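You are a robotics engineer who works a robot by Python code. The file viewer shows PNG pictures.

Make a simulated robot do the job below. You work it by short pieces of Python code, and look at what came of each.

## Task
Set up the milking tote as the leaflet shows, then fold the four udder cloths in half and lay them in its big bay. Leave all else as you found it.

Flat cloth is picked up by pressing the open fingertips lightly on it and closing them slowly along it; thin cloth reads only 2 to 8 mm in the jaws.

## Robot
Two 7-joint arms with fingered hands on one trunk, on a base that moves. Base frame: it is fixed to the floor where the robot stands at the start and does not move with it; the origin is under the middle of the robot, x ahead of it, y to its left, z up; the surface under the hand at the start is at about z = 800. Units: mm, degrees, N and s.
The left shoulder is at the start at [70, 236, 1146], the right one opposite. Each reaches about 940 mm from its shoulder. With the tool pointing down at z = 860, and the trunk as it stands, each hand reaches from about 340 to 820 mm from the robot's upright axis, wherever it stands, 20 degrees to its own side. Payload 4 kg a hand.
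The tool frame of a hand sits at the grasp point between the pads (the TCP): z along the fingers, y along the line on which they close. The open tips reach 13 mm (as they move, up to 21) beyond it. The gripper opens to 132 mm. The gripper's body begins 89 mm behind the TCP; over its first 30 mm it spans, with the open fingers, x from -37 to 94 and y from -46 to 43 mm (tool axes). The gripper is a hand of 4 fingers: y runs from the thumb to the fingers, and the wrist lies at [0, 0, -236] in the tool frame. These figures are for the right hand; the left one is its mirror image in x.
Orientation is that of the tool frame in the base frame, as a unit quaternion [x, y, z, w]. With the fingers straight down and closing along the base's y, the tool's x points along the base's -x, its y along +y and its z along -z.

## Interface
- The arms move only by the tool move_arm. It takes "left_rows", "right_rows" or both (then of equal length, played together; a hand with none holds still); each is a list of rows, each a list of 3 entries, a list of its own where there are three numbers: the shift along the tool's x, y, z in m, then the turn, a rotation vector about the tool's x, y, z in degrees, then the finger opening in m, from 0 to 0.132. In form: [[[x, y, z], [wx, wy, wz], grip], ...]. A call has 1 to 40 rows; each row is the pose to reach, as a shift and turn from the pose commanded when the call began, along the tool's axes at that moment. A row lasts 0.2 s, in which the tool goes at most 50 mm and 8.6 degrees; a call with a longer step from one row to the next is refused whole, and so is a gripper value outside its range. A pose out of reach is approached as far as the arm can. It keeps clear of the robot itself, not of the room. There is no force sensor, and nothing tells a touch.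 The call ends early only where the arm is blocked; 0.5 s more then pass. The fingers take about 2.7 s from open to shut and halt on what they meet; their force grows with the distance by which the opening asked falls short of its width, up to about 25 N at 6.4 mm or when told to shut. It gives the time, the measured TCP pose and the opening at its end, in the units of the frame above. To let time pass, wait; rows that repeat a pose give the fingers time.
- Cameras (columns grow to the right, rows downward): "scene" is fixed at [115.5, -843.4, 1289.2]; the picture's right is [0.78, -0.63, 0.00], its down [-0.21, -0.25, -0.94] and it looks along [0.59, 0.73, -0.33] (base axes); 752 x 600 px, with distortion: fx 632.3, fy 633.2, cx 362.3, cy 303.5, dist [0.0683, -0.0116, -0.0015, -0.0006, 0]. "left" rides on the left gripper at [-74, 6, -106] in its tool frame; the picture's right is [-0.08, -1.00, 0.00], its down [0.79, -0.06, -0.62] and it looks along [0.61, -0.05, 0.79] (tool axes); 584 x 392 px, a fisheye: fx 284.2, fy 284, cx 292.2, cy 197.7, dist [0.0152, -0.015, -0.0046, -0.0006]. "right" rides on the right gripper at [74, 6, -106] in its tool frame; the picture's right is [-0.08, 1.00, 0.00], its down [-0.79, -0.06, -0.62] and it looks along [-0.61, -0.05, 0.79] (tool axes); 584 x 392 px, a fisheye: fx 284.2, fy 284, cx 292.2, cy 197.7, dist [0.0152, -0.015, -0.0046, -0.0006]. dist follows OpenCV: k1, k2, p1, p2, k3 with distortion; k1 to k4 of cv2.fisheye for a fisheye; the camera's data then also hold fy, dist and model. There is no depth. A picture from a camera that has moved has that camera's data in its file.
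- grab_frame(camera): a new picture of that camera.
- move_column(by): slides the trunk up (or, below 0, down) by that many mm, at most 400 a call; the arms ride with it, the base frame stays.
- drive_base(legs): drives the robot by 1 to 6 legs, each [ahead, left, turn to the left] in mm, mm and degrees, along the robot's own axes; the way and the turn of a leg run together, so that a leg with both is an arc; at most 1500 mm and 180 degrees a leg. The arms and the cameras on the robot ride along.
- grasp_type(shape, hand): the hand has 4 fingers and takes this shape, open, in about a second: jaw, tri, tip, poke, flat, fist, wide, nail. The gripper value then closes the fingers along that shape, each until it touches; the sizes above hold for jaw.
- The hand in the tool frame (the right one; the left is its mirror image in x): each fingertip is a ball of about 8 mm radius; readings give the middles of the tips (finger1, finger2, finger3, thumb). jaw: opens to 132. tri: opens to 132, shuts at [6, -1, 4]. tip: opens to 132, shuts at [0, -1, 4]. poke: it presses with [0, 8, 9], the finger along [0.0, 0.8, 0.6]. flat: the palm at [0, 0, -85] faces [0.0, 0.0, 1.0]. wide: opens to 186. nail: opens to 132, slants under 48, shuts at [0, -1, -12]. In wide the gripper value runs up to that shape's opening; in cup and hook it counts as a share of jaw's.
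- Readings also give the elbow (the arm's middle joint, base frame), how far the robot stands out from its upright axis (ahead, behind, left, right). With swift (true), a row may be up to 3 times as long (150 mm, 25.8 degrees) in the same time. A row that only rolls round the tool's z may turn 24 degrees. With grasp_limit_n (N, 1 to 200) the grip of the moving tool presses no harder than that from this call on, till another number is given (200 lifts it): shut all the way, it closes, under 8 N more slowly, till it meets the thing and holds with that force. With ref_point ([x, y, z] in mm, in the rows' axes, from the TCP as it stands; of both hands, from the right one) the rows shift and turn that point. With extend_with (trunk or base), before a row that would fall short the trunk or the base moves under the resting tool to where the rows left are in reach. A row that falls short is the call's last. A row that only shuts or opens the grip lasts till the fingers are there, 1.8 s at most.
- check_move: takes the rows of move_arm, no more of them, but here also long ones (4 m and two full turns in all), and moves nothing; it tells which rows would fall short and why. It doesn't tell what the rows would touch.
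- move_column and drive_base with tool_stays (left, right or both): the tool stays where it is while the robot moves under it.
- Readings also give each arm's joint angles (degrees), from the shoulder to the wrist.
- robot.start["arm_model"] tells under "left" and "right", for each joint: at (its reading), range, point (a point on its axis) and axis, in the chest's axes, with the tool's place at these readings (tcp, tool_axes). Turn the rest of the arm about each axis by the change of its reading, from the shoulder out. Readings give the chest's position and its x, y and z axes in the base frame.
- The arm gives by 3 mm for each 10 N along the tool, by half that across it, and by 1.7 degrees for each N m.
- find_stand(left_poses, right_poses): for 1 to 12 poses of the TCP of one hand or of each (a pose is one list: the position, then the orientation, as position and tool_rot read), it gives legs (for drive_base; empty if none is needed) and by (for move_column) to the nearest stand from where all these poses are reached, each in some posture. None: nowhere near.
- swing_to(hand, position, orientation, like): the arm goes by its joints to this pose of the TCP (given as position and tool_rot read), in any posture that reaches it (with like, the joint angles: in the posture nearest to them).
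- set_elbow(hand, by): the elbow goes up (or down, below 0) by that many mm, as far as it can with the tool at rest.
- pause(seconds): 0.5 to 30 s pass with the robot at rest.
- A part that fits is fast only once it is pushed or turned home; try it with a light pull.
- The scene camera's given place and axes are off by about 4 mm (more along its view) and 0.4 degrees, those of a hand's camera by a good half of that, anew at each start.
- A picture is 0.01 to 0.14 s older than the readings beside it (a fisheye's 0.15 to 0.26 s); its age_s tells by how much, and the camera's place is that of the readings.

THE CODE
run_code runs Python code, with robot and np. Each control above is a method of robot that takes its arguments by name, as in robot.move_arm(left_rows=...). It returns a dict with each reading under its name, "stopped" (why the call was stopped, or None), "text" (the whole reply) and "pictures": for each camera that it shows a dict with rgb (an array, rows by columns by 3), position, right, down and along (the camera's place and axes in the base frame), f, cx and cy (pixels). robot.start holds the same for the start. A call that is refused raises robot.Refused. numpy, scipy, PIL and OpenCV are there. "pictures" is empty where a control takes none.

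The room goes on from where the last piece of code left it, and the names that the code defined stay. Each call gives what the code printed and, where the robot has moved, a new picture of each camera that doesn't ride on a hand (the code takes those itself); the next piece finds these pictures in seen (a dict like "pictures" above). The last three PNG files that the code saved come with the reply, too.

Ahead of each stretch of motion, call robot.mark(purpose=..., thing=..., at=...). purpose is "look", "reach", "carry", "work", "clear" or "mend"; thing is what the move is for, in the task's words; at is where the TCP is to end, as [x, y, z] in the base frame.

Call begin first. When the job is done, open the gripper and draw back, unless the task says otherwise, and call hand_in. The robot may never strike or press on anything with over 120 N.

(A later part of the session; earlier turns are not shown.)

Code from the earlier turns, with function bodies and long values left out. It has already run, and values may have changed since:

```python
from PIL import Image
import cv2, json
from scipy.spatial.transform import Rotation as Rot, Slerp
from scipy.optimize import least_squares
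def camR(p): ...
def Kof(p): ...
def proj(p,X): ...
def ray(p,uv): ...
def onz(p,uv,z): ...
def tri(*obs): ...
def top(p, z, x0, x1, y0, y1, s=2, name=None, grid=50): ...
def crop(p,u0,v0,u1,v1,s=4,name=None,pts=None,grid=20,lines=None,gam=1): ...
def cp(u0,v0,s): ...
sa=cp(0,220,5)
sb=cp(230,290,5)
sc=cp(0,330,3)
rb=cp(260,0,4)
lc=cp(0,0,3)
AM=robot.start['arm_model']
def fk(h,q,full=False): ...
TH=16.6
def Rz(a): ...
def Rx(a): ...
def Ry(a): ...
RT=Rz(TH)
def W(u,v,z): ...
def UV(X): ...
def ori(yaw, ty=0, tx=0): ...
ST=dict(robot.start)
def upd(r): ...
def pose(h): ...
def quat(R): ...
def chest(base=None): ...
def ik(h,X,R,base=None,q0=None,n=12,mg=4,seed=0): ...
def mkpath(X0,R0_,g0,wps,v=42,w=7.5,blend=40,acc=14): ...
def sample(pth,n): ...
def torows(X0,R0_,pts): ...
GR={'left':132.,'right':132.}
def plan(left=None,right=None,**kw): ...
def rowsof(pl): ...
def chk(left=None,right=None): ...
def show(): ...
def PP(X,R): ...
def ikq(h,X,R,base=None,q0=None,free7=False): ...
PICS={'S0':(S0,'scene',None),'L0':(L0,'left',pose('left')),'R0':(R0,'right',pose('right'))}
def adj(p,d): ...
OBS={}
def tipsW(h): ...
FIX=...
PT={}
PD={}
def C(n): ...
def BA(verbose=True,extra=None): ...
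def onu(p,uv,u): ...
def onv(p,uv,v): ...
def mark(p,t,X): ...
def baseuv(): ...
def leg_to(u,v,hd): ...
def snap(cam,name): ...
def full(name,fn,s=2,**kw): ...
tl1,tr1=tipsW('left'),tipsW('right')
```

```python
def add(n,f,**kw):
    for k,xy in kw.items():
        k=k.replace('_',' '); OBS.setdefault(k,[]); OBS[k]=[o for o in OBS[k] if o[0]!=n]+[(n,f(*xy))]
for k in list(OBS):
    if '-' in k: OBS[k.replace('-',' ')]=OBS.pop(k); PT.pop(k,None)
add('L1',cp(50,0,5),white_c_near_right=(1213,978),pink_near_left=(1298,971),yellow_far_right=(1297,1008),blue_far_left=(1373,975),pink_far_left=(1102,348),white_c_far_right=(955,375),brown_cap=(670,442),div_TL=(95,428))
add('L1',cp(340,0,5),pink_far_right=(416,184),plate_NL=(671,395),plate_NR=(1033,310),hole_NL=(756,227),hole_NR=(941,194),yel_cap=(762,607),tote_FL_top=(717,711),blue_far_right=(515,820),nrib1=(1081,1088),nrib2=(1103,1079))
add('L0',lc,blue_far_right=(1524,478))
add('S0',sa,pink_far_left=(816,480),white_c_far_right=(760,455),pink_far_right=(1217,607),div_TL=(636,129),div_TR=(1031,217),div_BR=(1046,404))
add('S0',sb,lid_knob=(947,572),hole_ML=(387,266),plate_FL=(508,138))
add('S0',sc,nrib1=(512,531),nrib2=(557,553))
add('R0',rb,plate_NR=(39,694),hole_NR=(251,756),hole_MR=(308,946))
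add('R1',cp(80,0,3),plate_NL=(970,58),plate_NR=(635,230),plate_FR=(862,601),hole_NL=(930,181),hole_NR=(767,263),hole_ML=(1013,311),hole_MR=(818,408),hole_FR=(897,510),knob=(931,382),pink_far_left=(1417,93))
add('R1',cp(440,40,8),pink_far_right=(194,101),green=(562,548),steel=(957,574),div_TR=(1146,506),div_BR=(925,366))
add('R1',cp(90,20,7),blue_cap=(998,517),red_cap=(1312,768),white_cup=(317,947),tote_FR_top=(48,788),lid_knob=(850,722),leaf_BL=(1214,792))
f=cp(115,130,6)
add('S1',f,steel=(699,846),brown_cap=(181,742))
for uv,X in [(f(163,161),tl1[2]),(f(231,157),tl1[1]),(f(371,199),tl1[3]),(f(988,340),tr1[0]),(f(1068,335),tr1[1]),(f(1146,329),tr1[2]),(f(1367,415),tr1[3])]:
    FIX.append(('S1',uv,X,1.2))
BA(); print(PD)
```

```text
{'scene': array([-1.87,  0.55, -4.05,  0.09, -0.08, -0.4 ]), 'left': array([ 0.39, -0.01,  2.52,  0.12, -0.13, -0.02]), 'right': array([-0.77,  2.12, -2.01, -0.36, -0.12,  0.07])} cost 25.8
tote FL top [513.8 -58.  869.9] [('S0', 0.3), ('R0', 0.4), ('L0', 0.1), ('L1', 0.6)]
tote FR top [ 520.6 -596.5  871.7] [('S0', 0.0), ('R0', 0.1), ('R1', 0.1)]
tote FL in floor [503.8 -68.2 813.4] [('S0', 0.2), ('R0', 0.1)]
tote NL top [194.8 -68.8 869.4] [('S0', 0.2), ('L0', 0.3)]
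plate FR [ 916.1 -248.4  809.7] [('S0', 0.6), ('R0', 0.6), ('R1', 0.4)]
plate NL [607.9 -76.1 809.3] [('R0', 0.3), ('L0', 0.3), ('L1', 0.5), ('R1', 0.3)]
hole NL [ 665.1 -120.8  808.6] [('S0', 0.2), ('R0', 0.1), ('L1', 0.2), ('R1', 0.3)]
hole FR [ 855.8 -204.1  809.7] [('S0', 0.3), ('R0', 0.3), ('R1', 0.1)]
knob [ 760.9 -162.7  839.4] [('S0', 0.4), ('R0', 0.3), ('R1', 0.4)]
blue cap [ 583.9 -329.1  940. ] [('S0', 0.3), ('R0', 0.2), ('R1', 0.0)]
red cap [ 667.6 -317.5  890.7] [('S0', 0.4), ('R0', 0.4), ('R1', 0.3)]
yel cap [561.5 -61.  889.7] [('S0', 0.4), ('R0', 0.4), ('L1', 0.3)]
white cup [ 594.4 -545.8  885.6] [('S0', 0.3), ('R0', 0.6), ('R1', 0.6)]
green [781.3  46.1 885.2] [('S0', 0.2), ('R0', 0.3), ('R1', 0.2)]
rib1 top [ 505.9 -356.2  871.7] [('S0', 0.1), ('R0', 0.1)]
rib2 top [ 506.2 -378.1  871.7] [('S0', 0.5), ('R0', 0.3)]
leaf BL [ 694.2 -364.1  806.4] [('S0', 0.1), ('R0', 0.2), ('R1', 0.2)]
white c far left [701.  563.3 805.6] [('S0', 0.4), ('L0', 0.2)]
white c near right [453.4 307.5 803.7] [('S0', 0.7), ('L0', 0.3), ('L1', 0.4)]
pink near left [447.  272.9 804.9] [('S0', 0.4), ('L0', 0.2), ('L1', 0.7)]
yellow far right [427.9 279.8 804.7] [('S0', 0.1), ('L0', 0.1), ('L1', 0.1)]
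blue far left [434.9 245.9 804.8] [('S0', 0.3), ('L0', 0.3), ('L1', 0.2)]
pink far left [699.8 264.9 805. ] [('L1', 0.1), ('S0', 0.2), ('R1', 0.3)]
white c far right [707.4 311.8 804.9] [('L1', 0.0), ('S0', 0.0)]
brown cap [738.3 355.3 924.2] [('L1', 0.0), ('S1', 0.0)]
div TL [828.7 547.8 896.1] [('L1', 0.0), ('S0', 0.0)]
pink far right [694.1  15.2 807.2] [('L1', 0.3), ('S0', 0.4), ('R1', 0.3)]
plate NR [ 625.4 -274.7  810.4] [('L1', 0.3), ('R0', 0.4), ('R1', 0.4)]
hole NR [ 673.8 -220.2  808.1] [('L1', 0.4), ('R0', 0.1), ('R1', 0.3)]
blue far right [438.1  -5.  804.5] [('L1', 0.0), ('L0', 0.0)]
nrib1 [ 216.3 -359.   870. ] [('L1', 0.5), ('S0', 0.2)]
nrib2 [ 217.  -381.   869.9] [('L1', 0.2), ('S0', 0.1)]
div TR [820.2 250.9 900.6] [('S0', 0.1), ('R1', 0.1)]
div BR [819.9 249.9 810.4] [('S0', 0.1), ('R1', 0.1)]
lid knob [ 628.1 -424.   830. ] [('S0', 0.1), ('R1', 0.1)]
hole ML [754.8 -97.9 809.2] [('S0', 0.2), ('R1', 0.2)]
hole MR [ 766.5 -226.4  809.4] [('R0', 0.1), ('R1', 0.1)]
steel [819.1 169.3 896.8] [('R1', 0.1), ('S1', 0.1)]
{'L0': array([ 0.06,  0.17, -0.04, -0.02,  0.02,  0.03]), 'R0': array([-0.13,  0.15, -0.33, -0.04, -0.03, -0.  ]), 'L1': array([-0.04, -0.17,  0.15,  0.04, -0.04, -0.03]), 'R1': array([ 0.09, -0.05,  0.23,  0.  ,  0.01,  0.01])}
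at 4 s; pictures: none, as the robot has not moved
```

```python
def fkw(h,q):
    c,Rc=chest(); T,A,pts,axs=fk(h,q,True); return c+Rc@T,Rc@A,pts@Rc.T+c
q0=np.array(ST['left_joint angles'])
for tgt,qq in [((760,310,1010),[105,55,-115,65,-78,25,100]),((720,300,1000),[105,55,-115,75,-78,25,100]),((760,310,1010),[60,20,0,60,0,-100,0])]:
    e,q1,m=ikq('left',W(*tgt),ori(-90),q0=qq); print(tgt,e,q1,m)
    for s in np.linspace(0,1,9):
        X,R,pts=fkw('left',q0+(q1-q0)*s); print('  ',UV(X).round(0),UV(R[:,2]).round(2),'wrist',UV(pts[5]).round(0),'elb',UV(pts[3]).round(0))
print(chk(left=[(W(790,315,1020),ori(-90),60),(W(824,398,950),ori(-90),60),(W(824,398,880),ori(-90),60)]))
```

```text
(760, 310, 1010) 0.0021067412979654636 [ 124.54   65.99 -135.32   83.73  -78.33   14.67  125.93] 5.672972962753931
   [ 709.  227. 1152.] [ 0. -0. -1.] wrist [ 709.  227. 1389.] elb [ 446.  358. 1528.]
   [ 706.  343. 1162.] [ 0.09 -0.07 -0.99] wrist [ 684.  359. 1397.] elb [ 389.  428. 1507.]
   [ 683.  412. 1124.] [ 0.12 -0.17 -0.98] wrist [ 653.  452. 1355.] elb [ 350.  480. 1456.]
   [ 664.  425. 1059.] [ 0.11 -0.28 -0.95] wrist [ 638.  492. 1285.] elb [ 339.  511. 1393.]
   [660. 393. 996.] [ 0.05 -0.37 -0.93] wrist [ 647.  481. 1215.] elb [ 356.  517. 1334.]
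   [669. 340. 955.] [-0.02 -0.41 -0.91] wrist [ 674.  437. 1170.] elb [ 394.  505. 1296.]
   [688. 297. 941.] [-0.08 -0.35 -0.93] wrist [ 708.  380. 1162.] elb [ 441.  479. 1289.]
   [719. 283. 958.] [-0.08 -0.21 -0.97] wrist [ 738.  333. 1188.] elb [ 480.  448. 1316.]
   [ 760.  310. 1010.] [ 0. -0. -1.] wrist [ 760.  310. 1246.] elb [ 500.  419. 1369.]
(720, 300, 1000) 0.0026038876522848165 [ 127.53   71.73 -135.45   94.88  -79.71   10.16  131.65] 4.2908749134780635
   [ 709.  227. 1152.] [ 0. -0. -1.] wrist [ 709.  227. 1389.] elb [ 446.  358. 1528.]
   [ 702.  341. 1163.] [ 0.09 -0.05 -0.99] wrist [ 680.  353. 1398.] elb [ 387.  426. 1510.]
   [ 674.  409. 1129.] [ 0.12 -0.14 -0.98] wrist [ 646.  441. 1361.] elb [ 345.  478. 1464.]
   [ 652.  422. 1067.] [ 0.1  -0.24 -0.96] wrist [ 627.  479. 1295.] elb [ 329.  510. 1402.]
   [ 644.  391. 1007.] [ 0.05 -0.33 -0.94] wrist [ 631.  470. 1230.] elb [ 342.  521. 1343.]
   [649. 340. 966.] [-0.02 -0.37 -0.93] wrist [ 653.  427. 1186.] elb [ 375.  513. 1303.]
   [664. 295. 951.] [-0.07 -0.32 -0.94] wrist [ 680.  372. 1174.] elb [ 419.  492. 1292.]
   [688. 278. 961.] [-0.07 -0.19 -0.98] wrist [ 704.  324. 1193.] elb [ 457.  467. 1311.]
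   [ 720.  300. 1000.] [ 0. -0. -1.] wrist [ 720.  300. 1236.] elb [ 478.  443. 1357.]
(760, 310, 1010) 78.36545139410494 [  26.78   17.82   31.25   92.79    0.04 -115.    -13.48] 4.220623850414995e-12
   [ 709.  227. 1152.] [ 0. -0. -1.] wrist [ 709.  227. 1389.] elb [ 446.  358. 1528.]
   [ 803.  230. 1176.] [ 0.39 -0.19 -0.9 ] wrist [ 712.  273. 1390.] elb [ 429.  427. 1474.]
   [ 884.  254. 1230.] [ 0.72 -0.25 -0.65] wrist [ 714.  314. 1383.] elb [ 415.  475. 1402.]
   [ 934.  315. 1285.] [ 0.93 -0.14 -0.35] wrist [ 715.  347. 1367.] elb [ 408.  497. 1319.]
   [ 949.  402. 1302.] [ 0.98  0.13 -0.17] wrist [ 718.  372. 1343.] elb [ 408.  492. 1234.]
   [ 933.  481. 1258.] [ 0.88  0.41 -0.22] wrist [ 724.  384. 1311.] elb [ 415.  459. 1154.]
   [ 897.  506. 1159.] [ 0.7   0.53 -0.48] wrist [ 733.  380. 1272.] elb [ 428.  402. 1087.]
   [ 851.  450. 1043.] [ 0.45  0.4  -0.8 ] wrist [ 744.  356. 1232.] elb [ 442.  326. 1040.]
   [795. 318. 962.] [ 0.16  0.04 -0.99] wrist [ 757.  309. 1195.] elb [ 453.  236. 1017.]
left hand would fall short: row 1, 2, 3 (row 1: joint 2, 7 at its end (1 is at the shoulder); short by 86.0 mm and 33.0 degrees; another posture of the arm reaches the last pose; with extend_with the robot looks for a place from which the rows are in reach)
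left fingertips at the last pose, as now bent (base frame): [[754.0, 615.0, 877.0], [747.0, 637.0, 877.0], [740.0, 659.0, 877.0], [603.0, 595.0, 878.0]]
at 4 s; pictures: scene
```

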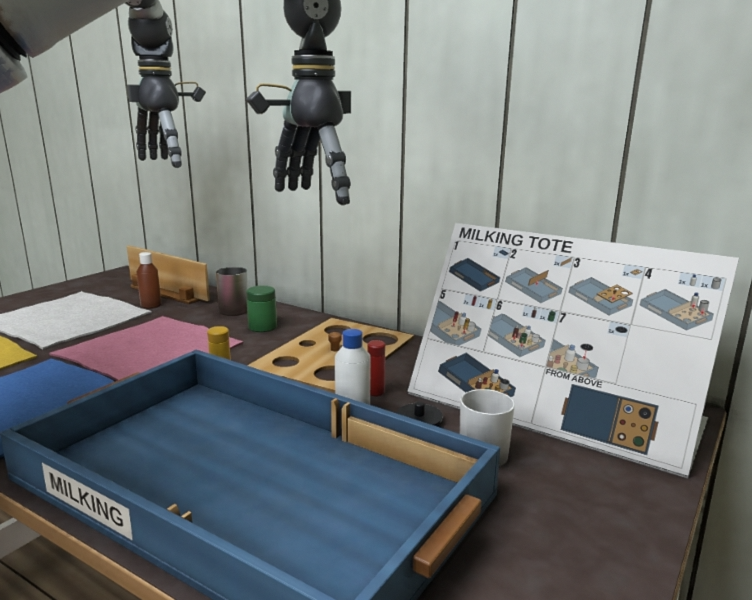

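```python
tg=W(785,310,1050)
e,q1,m=ikq('left',tg,ori(-90),q0=[120,55,-130,70,-78,20,115]); print(e,q1,m)
zs=[fkw('left',q0+(q1-q0)*s)[0][2] for s in np.linspace(0,1,17)]; print(min(zs))
if e<1 and min(zs)>985:
    mark('reach','divider',W(824,398,880))
    upd(robot.swing_to(hand='left',position=tg.tolist(),orientation=quat(ori(-90)),like=q1.tolist())); show()
    snap('left','L2'); full('L2','a.png',s=3)
```

```text
0.002675046080285305 [ 127.5    60.11 -138.2    76.12  -80.11   20.6   122.25] 3.8863788474263004
947.1801918738939
at 4 s; pictures: none, as the robot has not moved
```

```python
def ikfix(h,X,R,j,val,q0,base=None):
    c,Rc=chest(base); Xc=Rc.T@(X-c); A0=Rc.T@R; rg=np.array(AM[h]['range'])
    def f(q):
        T,A=fk(h,q); return np.r_[T-Xc,300*Rot.from_matrix(A@A0.T).as_rotvec(),q[j]-val]
    s=least_squares(f,np.clip(q0,rg[:,0]+.1,rg[:,1]-.1),bounds=(rg[:,0],rg[:,1]),max_nfev=60)
    return np.linalg.norm(s.fun),s.x
for tgt in [(800,310,1000),(800,310,980),(820,320,990),(830,330,1000),(780,310,980),(800,250,1000),(800,300,1030)]:
  for j5 in(-81,-76):
    e,q1=ikfix('left',W(*tgt),ori(-90),4,j5,[110,55,-120,65,-78,20,110])
    Pp=np.array([UV(fkw('left',q0+(q1-q0)*s)[0]) for s in np.linspace(0,1,17)]); i=Pp[:,2].argmin()
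    print(tgt,round(e,1),q1.round(0),'dip',Pp[i].round(0),'maxv',Pp[:,1].max().round(0))
```

```text
(800, 310, 1000) 0.0 [ 111.   61. -122.   70.  -81.   14.  119.] dip [716. 325. 928.] maxv 440.0
(800, 310, 1000) 0.0 [ 117.   60. -133.   71.  -76.   19.  121.] dip [709. 301. 917.] maxv 430.0
(800, 310, 980) 0.0 [ 105.   62. -115.   69.  -81.   11.  118.] dip [718. 339. 923.] maxv 445.0
(800, 310, 980) 0.0 [ 111.   61. -127.   70.  -76.   16.  120.] dip [711. 315. 910.] maxv 436.0
(820, 320, 990) 0.0 [ 106.   58. -118.   60.  -81.   14.  113.] dip [728. 341. 913.] maxv 451.0
(820, 320, 990) 0.0 [ 111.   57. -129.   63.  -76.   20.  116.] dip [720. 318. 901.] maxv 441.0
(830, 330, 1000) 0.0 [ 107.   56. -122.   55.  -81.   18.  110.] dip [731. 343. 908.] maxv 455.0
(830, 330, 1000) 0.0 [ 112.   55. -132.   58.  -76.   23.  113.] dip [722. 320. 896.] maxv 444.0
(780, 310, 980) 0.0 [ 107.   66. -117.   76.  -81.    9.  121.] dip [720. 320. 931.] maxv 441.0
(780, 310, 980) 0.0 [ 115.   64. -129.   77.  -76.   14.  123.] dip [700. 312. 919.] maxv 433.0
(800, 250, 1000) 0.0 [ 108.   57. -118.   73.  -81.   13.  126.] dip [717. 279. 928.] maxv 420.0
(800, 250, 1000) 0.0 [ 114.   56. -128.   75.  -76.   18.  129.] dip [710. 256. 919.] maxv 414.0
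(800, 300, 1030) 0.0 [ 118.   59. -129.   71.  -81.   18.  121.] dip [714. 296. 937.] maxv 428.0
(800, 300, 1030) 0.0 [ 123.   57. -139.   73.  -76.   22.  123.] dip [694. 291. 928.] maxv 421.0
at 4 s; pictures: none, as the robot has not moved
```

```python
OB={'brown':(738,355,24,924),'steel':(819,169,34,897),'green':(781,46,30,885),'yel':(561,-61,18,890)}
def clear(Pw):
    Pu=UV(Pw); best=(1e9,'')
    for k,(u,v,r,zt) in OB.items():
        d=np.hypot(np.maximum(np.hypot(Pu[:,0]-u,Pu[:,1]-v)-r,0),np.maximum(Pu[:,2]-zt,0)).min(); best=min(best,(d,k))
    return min(best,((925-Pu[:,0]).min(),'wall'),((Pu[:,2]-806).min(),'table'))
tips=np.array(ST['left_fingertips']+[[-94,6,-106]])
res=[]
for tgt in [(720,300,980),(740,300,985),(760,300,990),(700,280,980),(760,260,990),(760,300,1010)]:
  for lean in(0,10,20):
    R=RT@Ry(-lean)@RT.T@ori(-90)
    e,q1,m=ikq('left',W(*tgt),R,q0=[105,60,-115,75,-75,20,115])
    L=[fkw('left',q0+(q1-q0)*s) for s in np.linspace(0,1,25)]
    Pw=np.concatenate([X+tips@R_.T for X,R_,_ in L]); zmin=min(X[2] for X,_,_ in L)
    c=clear(Pw); print(tgt,lean,round(e,1),q1.round(0),'sink %.0f'%(tgt[2]-zmin),'clear %.0f %s'%c)
```

```text
(720, 300, 980) 0 0.0 [ 123.   72. -133.   95.  -78.    9.  132.] sink 41 clear 59 brown
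(720, 300, 980) 10 0.0 [ 121.   81. -127.  105.  -76.   -4.  134.] sink 24 clear 62 brown
(720, 300, 980) 20 0.0 [  98.   89. -102.  114.  -73.  -16.  134.] sink 6 clear 72 brown
(740, 300, 985) 0 0.0 [ 122.   69. -133.   90.  -77.   11.  130.] sink 49 clear 70 steel
(740, 300, 985) 10 0.0 [ 121.   78. -127.  100.  -75.   -2.  133.] sink 31 clear 67 brown
(740, 300, 985) 20 0.0 [ 111.   87. -114.  110.  -72.  -14.  133.] sink 14 clear 67 brown
(760, 300, 990) 0 0.0 [ 120.   66. -133.   84.  -76.   13.  128.] sink 59 clear 61 steel
(760, 300, 990) 10 0.0 [ 121.   75. -128.   96.  -74.    0.  131.] sink 39 clear 61 brown
(760, 300, 990) 20 0.0 [ 114.   84. -118.  106.  -71.  -12.  132.] sink 21 clear 53 brown
(700, 280, 980) 0 0.0 [ 124.   73. -133.  101.  -78.    7.  137.] sink 36 clear 65 brown
(700, 280, 980) 10 0.0 [ 122.   82. -127.  110.  -77.   -5.  139.] sink 23 clear 72 brown
(700, 280, 980) 20 0.0 [ 102.   89. -106.  119.  -74.  -17.  140.] sink 8 clear 72 brown
(760, 260, 990) 0 0.0 [ 119.   62. -132.   87.  -75.   14.  134.] sink 61 clear 43 steel
(760, 260, 990) 10 0.0 [ 119.   71. -128.   98.  -72.    1.  138.] sink 44 clear 56 brown
(760, 260, 990) 20 0.0 [ 115.   79. -121.  108.  -70.  -12.  139.] sink 30 clear 55 brown
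(760, 300, 1010) 0 0.0 [ 124.   65. -135.   85.  -78.   15.  128.] sink 69 clear 63 brown
(760, 300, 1010) 10 0.0 [ 126.   75. -130.   96.  -76.    2.  131.] sink 47 clear 62 brown
(760, 300, 1010) 20 0.0 [ 120.   84. -121.  106.  -74.  -11.  132.] sink 29 clear 61 brown
at 4 s; pictures: none, as the robot has not moved
```

```python
tg=W(745,300,985); R=RT@Ry(-10)@RT.T@ori(-90)
e,q1,m=ikq('left',tg,R,q0=[120,75,-127,100,-75,0,130]); print(e,q1,m)
mark('reach','divider',W(824,398,880))
upd(robot.swing_to(hand='left',position=tg.tolist(),orientation=quat(R),like=q1.tolist())); show()
snap('left','L2'); full('L2','a.png',s=3)
```

```text
0.00147705466287745 [ 120.94   77.58 -127.26   99.25  -74.71   -1.57  132.23] 9.294341256597619
left uvz [743.9 300.2 985.2] yaw -89.9 z [ 0.17 -0.   -0.98] grip 131.9 q [116.9, 78.7, -121.1, 99.6, -77.0, -2.3, 132.0] elbow [ 455.  466. 1322.]
right uvz [ 593.9 -255.6 1147.4] yaw -22.1 z [-0. -0. -1.] grip 132.0 q [120.8, 11.3, -107.5, 82.6, -83.5, 31.2, 68.4] elbow [ 333. -398. 1464.]
base uv [98.07 -7.43] hd -22.0 chest z 1295.6 t 10.9 stopped None
at 11 s; pictures: scene, a.png
```

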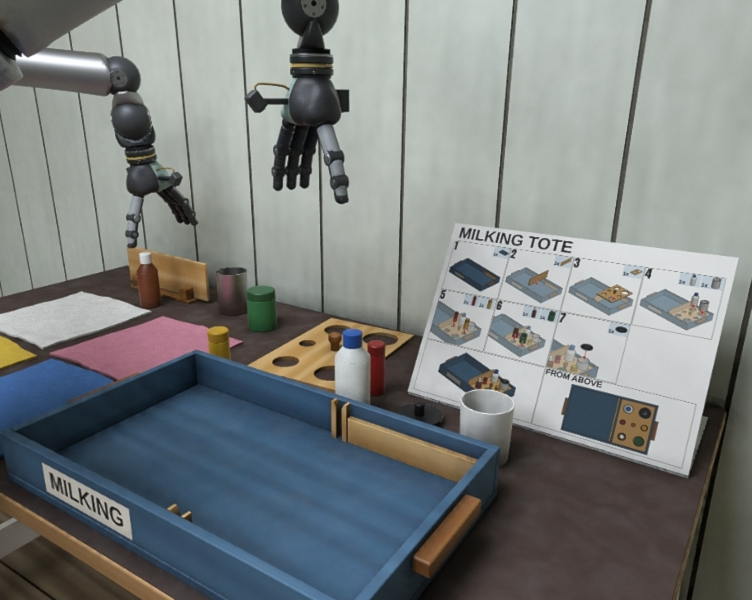

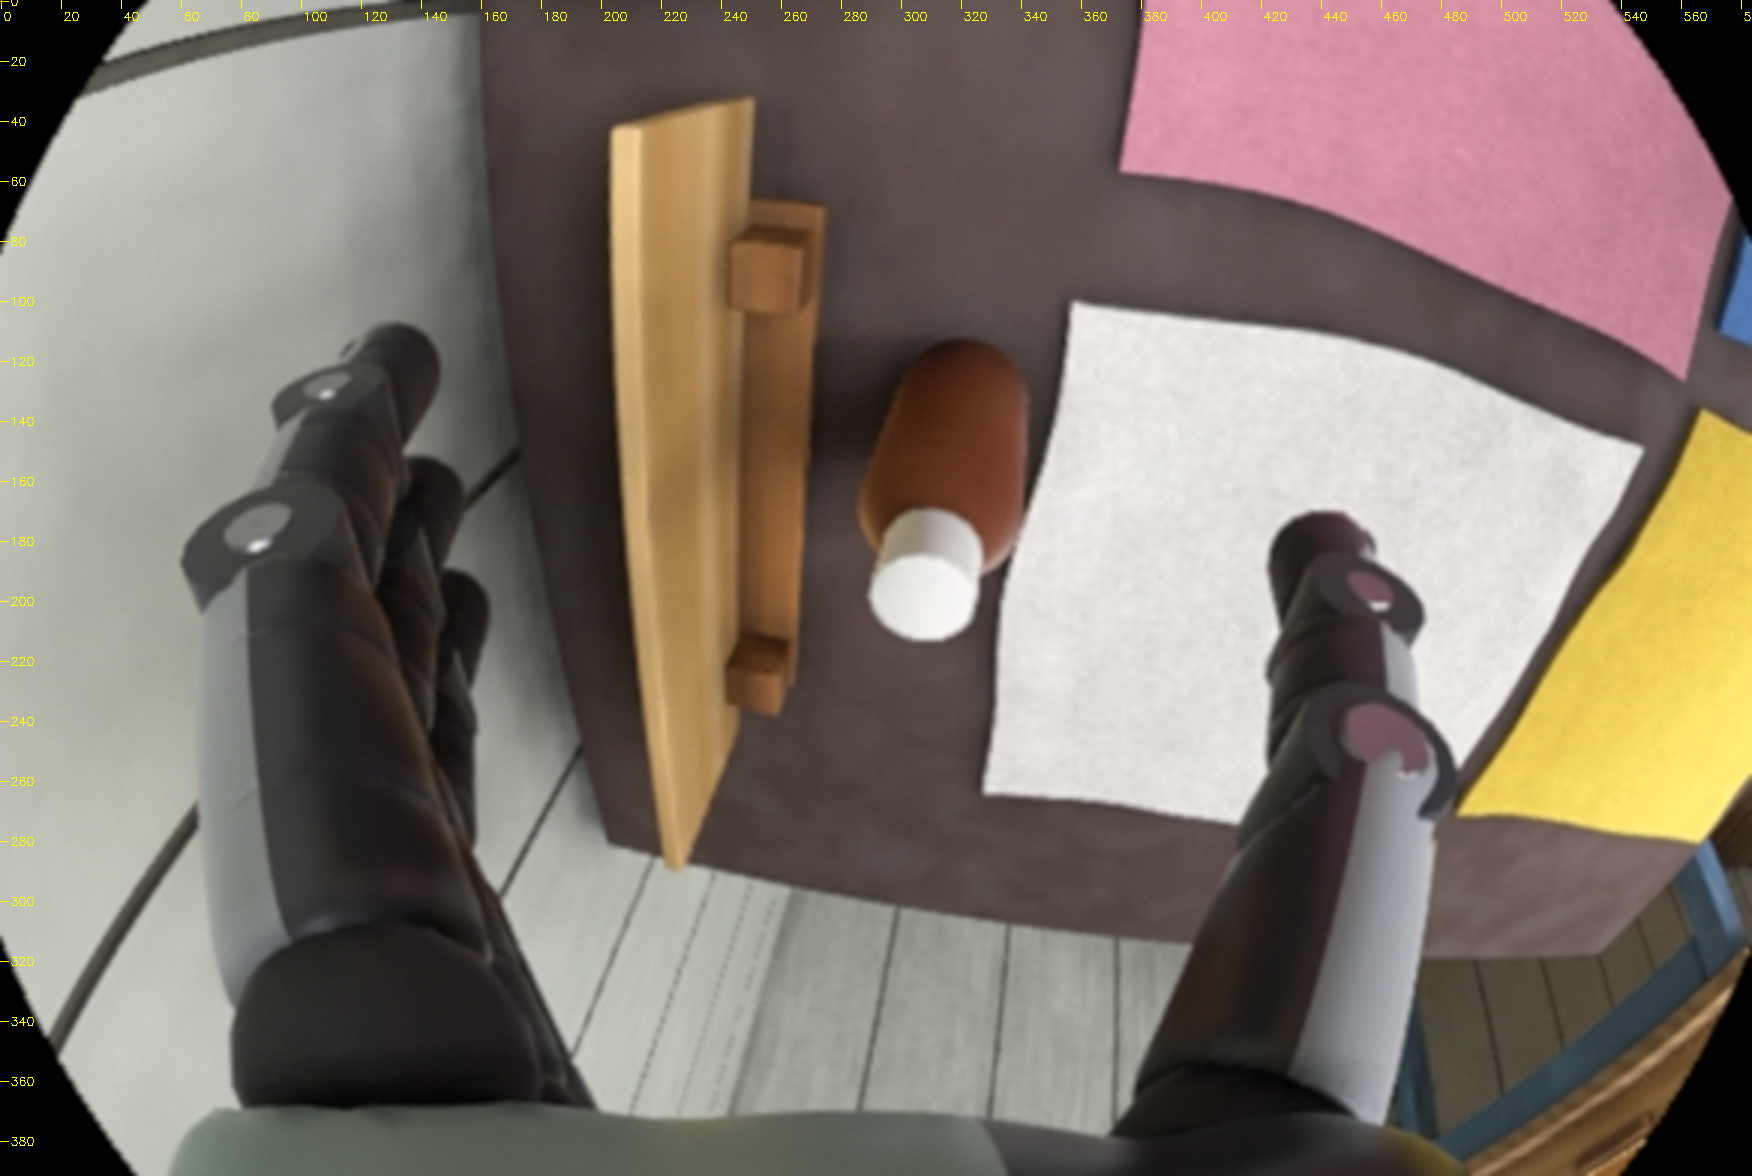

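```python
add('L2',cp(0,0,3),div_TR=(624,127),div_TL=(675,870),brown_cap=(924,597),pink_far_left=(1119,172),white_c_far_right=(1072,301),white_c_far_left=(982,794),white_c_near_right=(1644,449),pink_near_left=(1686,381),yellow_far_right=(1701,407))
BA(False)
for k in['div TR','div TL','div BR','brown cap','white c far left','pink far left','nrib1','nrib2','rib1 top','rib2 top']: print(k,UV(PT[k]).round(1),[(n,round(float(np.linalg.norm(proj(C(n),PT[k])-uv)),1)) for n,uv in OBS[k]])
def topuv(p,z,u0,u1,v0,v1,s=3,name=None,grid=20,gam=1,circ=None):
    q=dict(p); q['position']=UV(p['position']); q['right'],q['down'],q['along']=UV(camR(p))
    if gam!=1: q['rgb']=(255*(p['rgb']/255.)**gam).astype(np.uint8)
    im=top(q,z,u0,u1,v0,v1,s,None,grid)
    for c in (circ or []):
        ce=(int((v1-c[1])*s*16-8),int((u1-c[0])*s*16-8)); cv2.circle(im,ce,int(c[2]*s*16),(255,0,255),1,cv2.LINE_AA,4); cv2.circle(im,ce,24,(255,0,255),-1,cv2.LINE_AA,4)
    if name: Image.fromarray(im).save(name)
    return im
a=topuv(C('L2'),898,790,860,230,570,4,grid=10); b=topuv(C('L1'),898,790,860,230,570,4,grid=10)
Image.fromarray(np.vstack([a,b])).save('a.png')
print(UV(onz(C('L2'),[cp(0,0,3)(*x) for x in[(610,128),(638,125),(667,869),(683,871)]],898)))
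print(onu(C('L2'),cp(0,0,3)(754,97),818))
```

```text
{'scene': array([-2.41,  1.18, -3.67,  0.13, -0.05, -0.39]), 'left': array([ 1.33,  0.05,  2.69,  0.12, -0.18, -0.06]), 'right': array([-0.87,  2.13, -2.09, -0.36, -0.13,  0.11])} cost 29.9
div TR [821.9 252.3 900.1] [('S0', 0.1), ('R1', 0.3), ('L2', 0.1)]
div TL [829.4 546.7 897.1] [('L1', 0.4), ('S0', 0.3), ('L2', 0.5)]
div BR [820.2 249.7 810.8] [('S0', 0.1), ('R1', 0.1)]
brown cap [738.5 354.4 924.5] [('L1', 0.2), ('S1', 0.2), ('L2', 0.2)]
white c far left [700.5 561.9 807.1] [('S0', 0.2), ('L0', 0.3), ('L2', 0.3)]
pink far left [699.9 264.2 805.7] [('L1', 0.1), ('S0', 0.1), ('R1', 0.3), ('L2', 0.1)]
nrib1 [ 216.5 -358.6  869.7] [('L1', 0.6), ('S0', 0.2)]
nrib2 [ 217.2 -380.5  869.6] [('L1', 0.2), ('S0', 0.1)]
rib1 top [ 505.8 -356.1  871.8] [('S0', 0.1), ('R0', 0.1)]
rib2 top [ 506.  -378.   871.7] [('S0', 0.5), ('R0', 0.3)]
[[826.74 252.81 898.  ]
 [819.38 252.11 898.  ]
 [833.52 546.32 898.  ]
 [825.88 544.69 898.  ]]
[818.   252.44 812.55]
at 11 s; pictures: a.png
```

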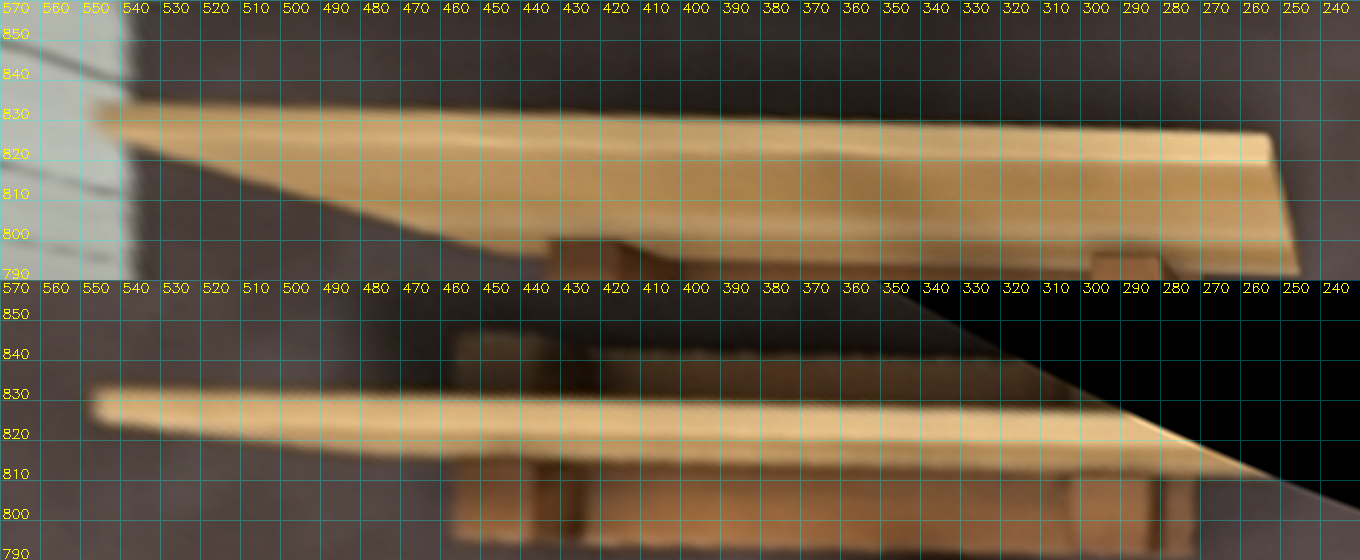

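```python
def go(left=None,right=None,check=True,dry=False,limit=None,minrows=0,**kw):
    P_={h:mkpath(*pose(h),GR[h],w,**kw) for h,w in(('left',left),('right',right)) if w}
    n=max(int(np.ceil(max(p[0][-1] for p in P_.values()))),minrows)
    pl={h:sample(p,n) for h,p in P_.items()}
    return play(pl,check,dry,limit)
def play(pl,check=True,dry=False,limit=None):
    n=len(next(iter(pl.values())))
    assert n<=40,n
    rows=rowsof(pl)
    if check or dry:
        t=robot.check_move(**rows)['text']
        bad='fall short' in t and 'no row' not in t.lower()
        if bad or dry:
            print('rows',n,t)
            if bad: raise RuntimeError('not reachable')
            return
    if limit: rows['grasp_limit_n']=limit
    r=upd(robot.move_arm(**rows))
    for h in pl: GR[h]=float(pl[h][-1][2])
    print('rows',n,'stopped',r['stopped'])
    return r
def grip(left=None,right=None,limit=None,n=1):
    rows={h+'_rows':[[[0,0,0],[0,0,0],g/1000.]]*n for h,g in(('left',left),('right',right)) if g is not None}
    if limit: rows['grasp_limit_n']=limit
    r=upd(robot.move_arm(**rows))
    for h,g in(('left',left),('right',right)):
        if g is not None: GR[h]=float(g); print(h,'grip',ST[h+'_grip_width'],ST[h+'_fingertips'])
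    return r
def rel(x,y,z):
    b=baseuv(); d=Rz(b[2])@np.array([x,y,0.]); return W(b[0]+d[0],b[1]+d[1],z)
Rd=ori(-91.3)
LW=[(W(822,392,968),Rd,56,18),(W(826,399,930),Rd,40,18),(W(826,399,878),Rd,34,18)]
RW=[(rel(350,-440,1060),ori(-45),132)]
go(left=LW,right=RW,dry=True)
```

```text
rows 14 right hand would fall short: row 12, 13, 14 (row 12: joint 3, 5 at its end (1 is at the shoulder); short by 31.0 mm and 2.0 degrees; another posture of the arm reaches the last pose; with extend_with the robot looks for a place from which the rows are in reach)
left fingertips at the last pose, as now bent (base frame): [[756.0, 616.0, 873.0], [750.0, 638.0, 873.0], [744.0, 661.0, 874.0], [606.0, 599.0, 874.0]]
right fingertips at the last pose, as now bent (base frame): [[417.0, -375.0, 1055.0], [437.0, -385.0, 1055.0], [457.0, -396.0, 1055.0], [366.0, -517.0, 1056.0]]
Traceback (most recent call last):
  File "code22", line 35, in <module>
    go(left=LW,right=RW,dry=True)
    ~~^^^^^^^^^^^^^^^^^^^^^^^^^^^
  File "code22", line 6, in go
    return play(pl,check,dry,limit)
  File "code22", line 16, in play
    if bad: raise RuntimeError('not reachable')
            ^^^^^^^^^^^^^^^^^^^^^^^^^^^^^^^^^^^
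RuntimeError: not reachable
at 11 s; pictures: scene
```

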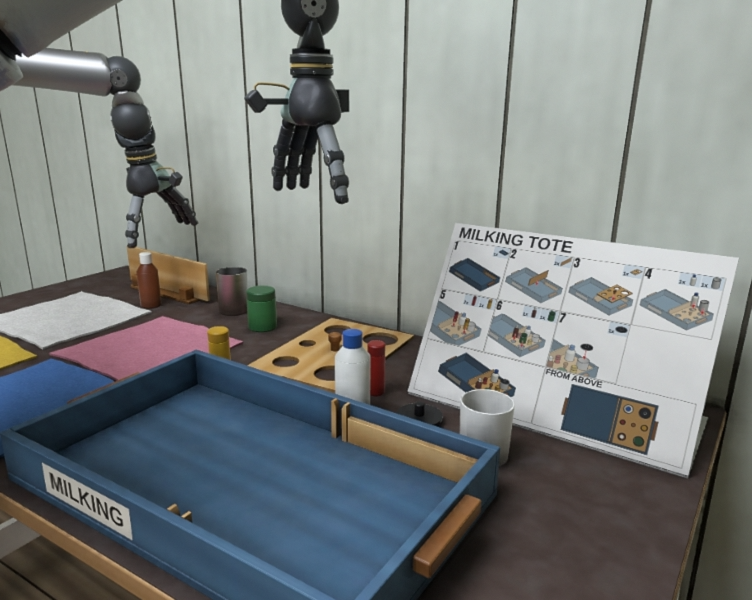

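```python
def lean(R,head,a):
    # tilt the fingers toward the table heading 'head' by a degrees
    ax=Rz(TH+head)@np.array([0,-1.,0]); return Rot.from_rotvec(ax*np.radians(a)).as_matrix()@R
RW=[(rel(370,-470,1000),lean(ori(-40),-55,15),132)]
go(left=LW,right=RW,dry=True)
```

```text
rows 15 right hand would fall short: row 13, 14, 15 (row 13: joint 3, 5 at its end (1 is at the shoulder); short by 26.0 mm and 1.0 degrees; another posture of the arm reaches the last pose; with extend_with the robot looks for a place from which the rows are in reach)
left fingertips at the last pose, as now bent (base frame): [[756.0, 616.0, 873.0], [750.0, 638.0, 873.0], [744.0, 661.0, 874.0], [606.0, 599.0, 874.0]]
right fingertips at the last pose, as now bent (base frame): [[429.0, -407.0, 984.0], [450.0, -416.0, 990.0], [470.0, -424.0, 996.0], [389.0, -551.0, 1001.0]]
Traceback (most recent call last):
  File "code23", line 6, in <module>
    go(left=LW,right=RW,dry=True)
    ~~^^^^^^^^^^^^^^^^^^^^^^^^^^^
  File "code22", line 6, in go
    return play(pl,check,dry,limit)
  File "code22", line 16, in play
    if bad: raise RuntimeError('not reachable')
            ^^^^^^^^^^^^^^^^^^^^^^^^^^^^^^^^^^^
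RuntimeError: not reachable
at 11 s; pictures: scene
```

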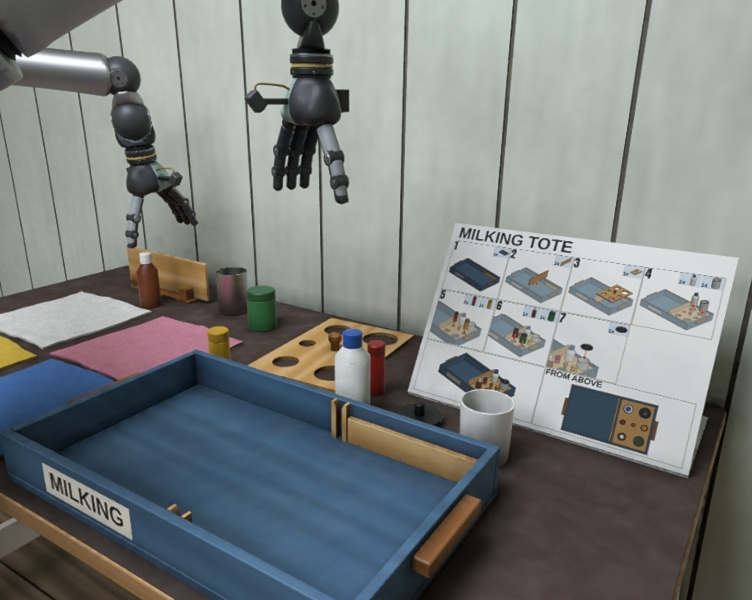

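```python
for x,y,z,ln,hd in [(430,-430,1000,40,-35),(430,-450,980,45,-25),(400,-450,970,35,-22),(450,-450,1000,55,-30)]:
    RW=[(rel(x,y,z),lean(ori(-35),hd,ln),132)]
    pl=plan(right=RW); t=robot.check_move(**rowsof(pl))['text']; print(x,y,z,ln,len(pl['right']),t[:200])
    print('   ',ikq('right',RW[0][0],RW[0][1],q0=[70,40,-60,90,-70,-10,50]))
```

```text
430 -430 1000 40 13 every row is in reach
right fingertips at the last pose, as now bent (base frame): [[492.0, -373.0, 981.0], [509.0, -379.0, 996.0], [526.0, -384.0, 1011.0], [461.0, -520.0, 997.0]]
    (np.float64(0.0042701607594386485), array([ 59.46, 102.15, -76.12, 140.81, -44.51, -37.41,  38.78]), np.float64(3.193499389650043))
430 -450 980 45 14 every row is in reach
right fingertips at the last pose, as now bent (base frame): [[489.0, -391.0, 969.0], [504.0, -398.0, 985.0], [519.0, -404.0, 1001.0], [464.0, -540.0, 968.0]]
    (np.float64(0.0017581398983975728), array([ 32.76, 110.77, -72.21, 135.99,  -5.3 , -27.6 ,  20.62]), np.float64(8.012010621303574))
400 -450 970 35 14 every row is in reach
right fingertips at the last pose, as now bent (base frame): [[456.0, -388.0, 962.0], [474.0, -395.0, 975.0], [492.0, -402.0, 988.0], [432.0, -537.0, 957.0]]
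    (np.float64(0.0037618349570726624), array([ 38.77, 111.71, -70.03, 135.91, -23.84, -20.61,  29.66]), np.float64(8.088036543720989))
450 -450 1000 55 14 every row is in reach
right fingertips at the last pose, as now bent (base frame): [[513.0, -395.0, 984.0], [525.0, -400.0, 1002.0], [538.0, -405.0, 1021.0], [483.0, -542.0, 992.0]]
    (np.float64(0.001973428892723386), array([  1.98, 112.67, -56.94, 137.38,  24.87, -36.88,   9.43]), np.float64(6.621617349959905))
at 11 s; pictures: scene
```

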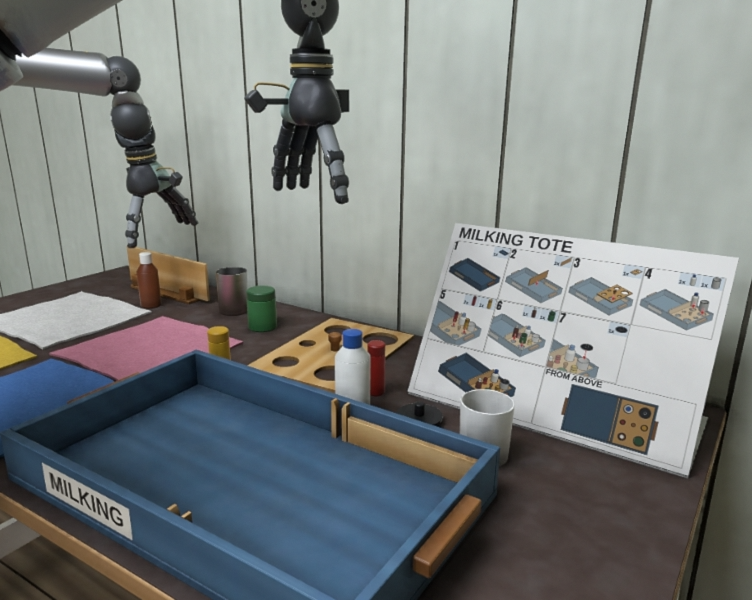

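```python
RW=[(rel(420,-450,975),lean(ori(-35),-25,38),132)]
mark('reach','divider',W(826,399,878))
go(left=LW,right=RW); show()
snap('left','L3'); full('L3','a.png',s=2); snap('right','R3'); full('R3','b.png',s=2)
print(ST['left_fingertips'])
```

```text
rows 14 stopped None
left uvz [827.1 398.  877.8] yaw -91.5 z [-0.  0. -1.] grip 31.6 q [91.5, 56.0, -125.5, 44.2, -65.0, 24.2, 104.1] elbow [ 550.  359. 1281.]
right uvz [ 316.7 -582.5  975.4] yaw -33.1 z [ 0.55 -0.26 -0.79] grip 132.0 q [117.3, 114.8, -124.4, 135.3, -53.3, -27.9, 22.7] elbow [-144. -514. 1222.]
base uv [98.07 -7.43] hd -22.0 chest z 1294.5 t 14.8 stopped None
[[-22.3, 24.6, 6.0], [0.2, 25.3, 6.1], [22.6, 24.5, 5.8], [-0.2, -26.3, 3.5]]
at 15 s; pictures: scene, a.png, b.png
```

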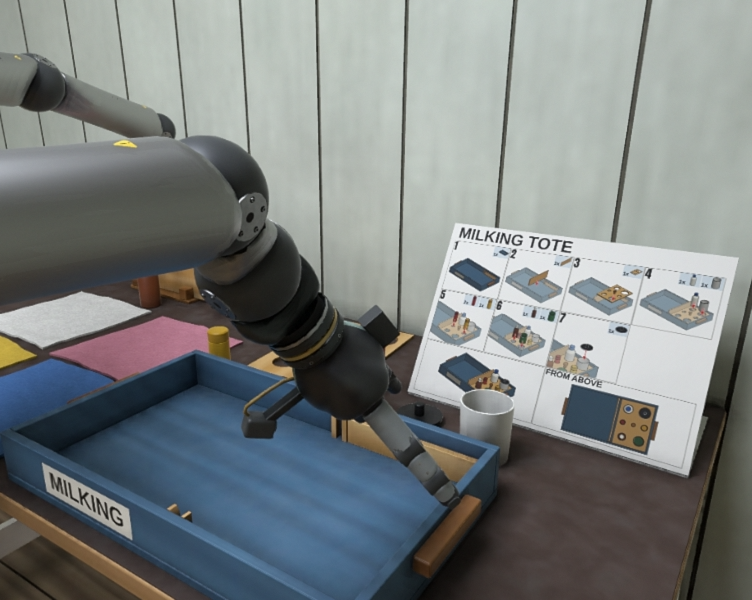

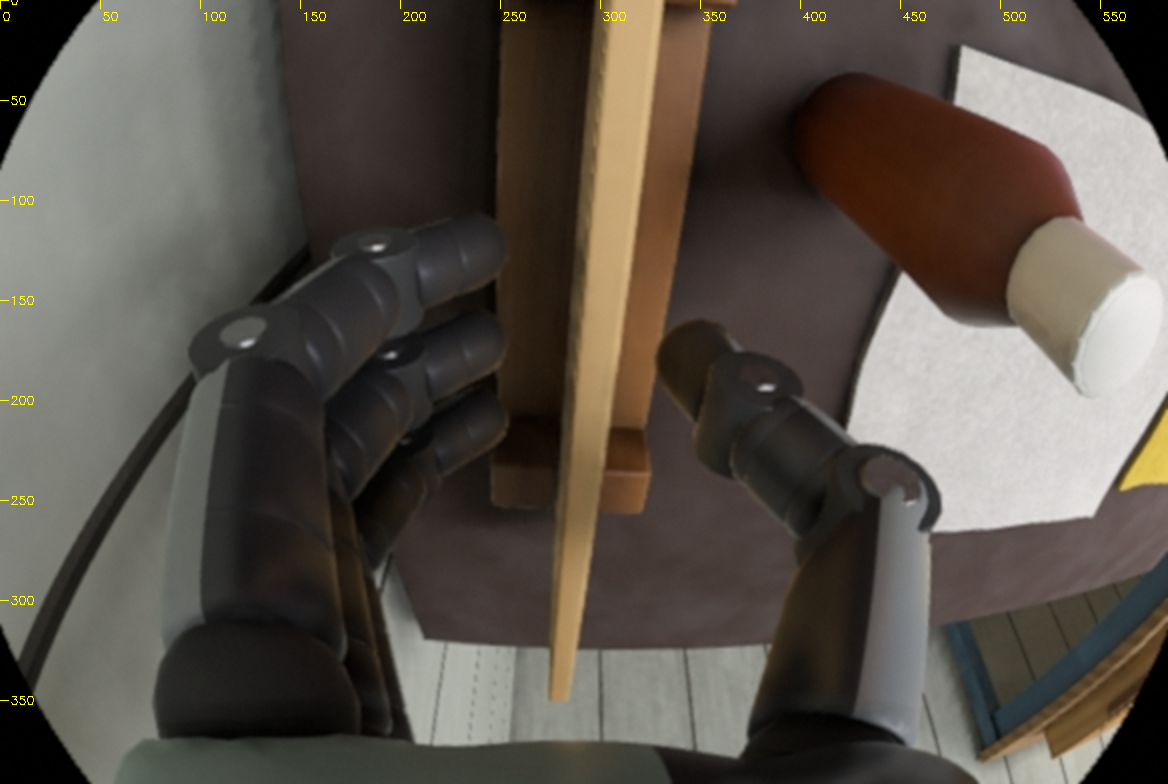

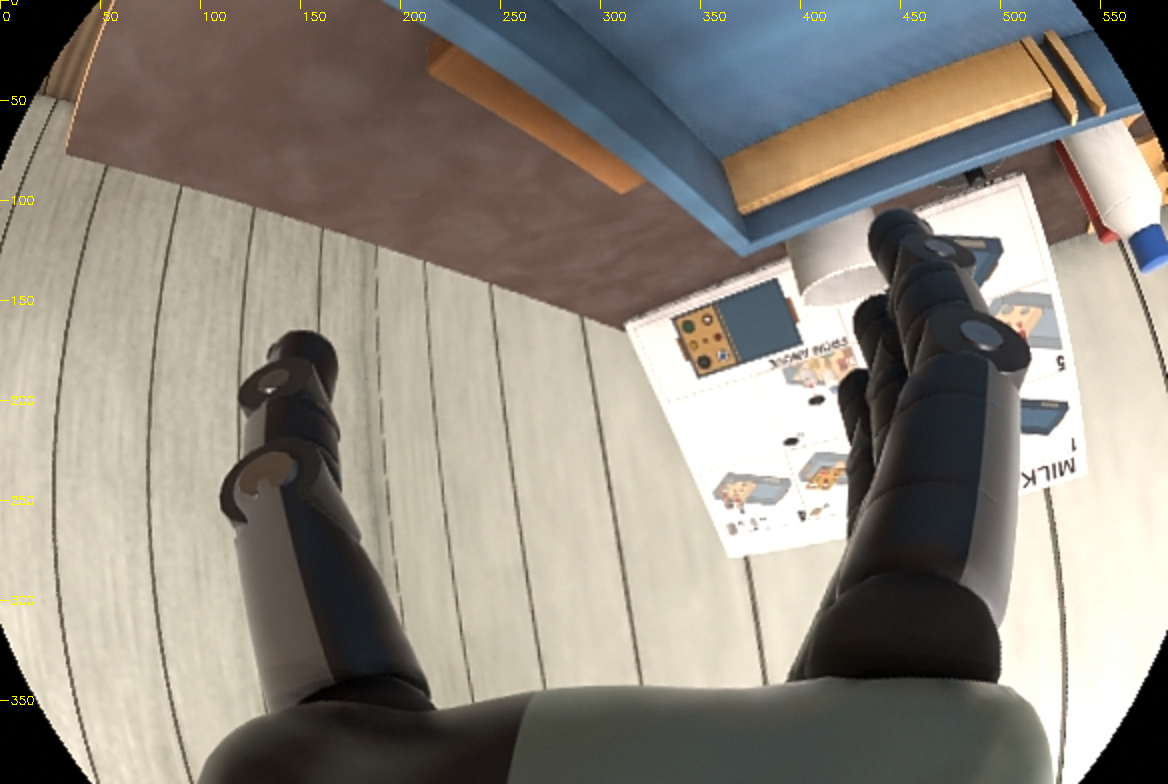

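```python
def tool(n,X): 
    X0,R=PICS[n][2]; return (np.asarray(X)-X0)@R
def ontz(n,uv,z,ax=2):
    p=C(n); X0,R=PICS[n][2]; o=(p['position']-X0)@R; d=ray(p,uv)@R
    return np.squeeze(o+d*((z-o[ax])/d[:,ax])[:,None])
topuv(C('L3'),898.5,800,850,320,560,6,'a.png',grid=10)
crop(C('R3'),340,0,584,140,6,'b.png')
crop(C('L3'),240,280,330,370,8,'c.png')
```

```text
at 15 s; pictures: a.png, b.png, c.png
```

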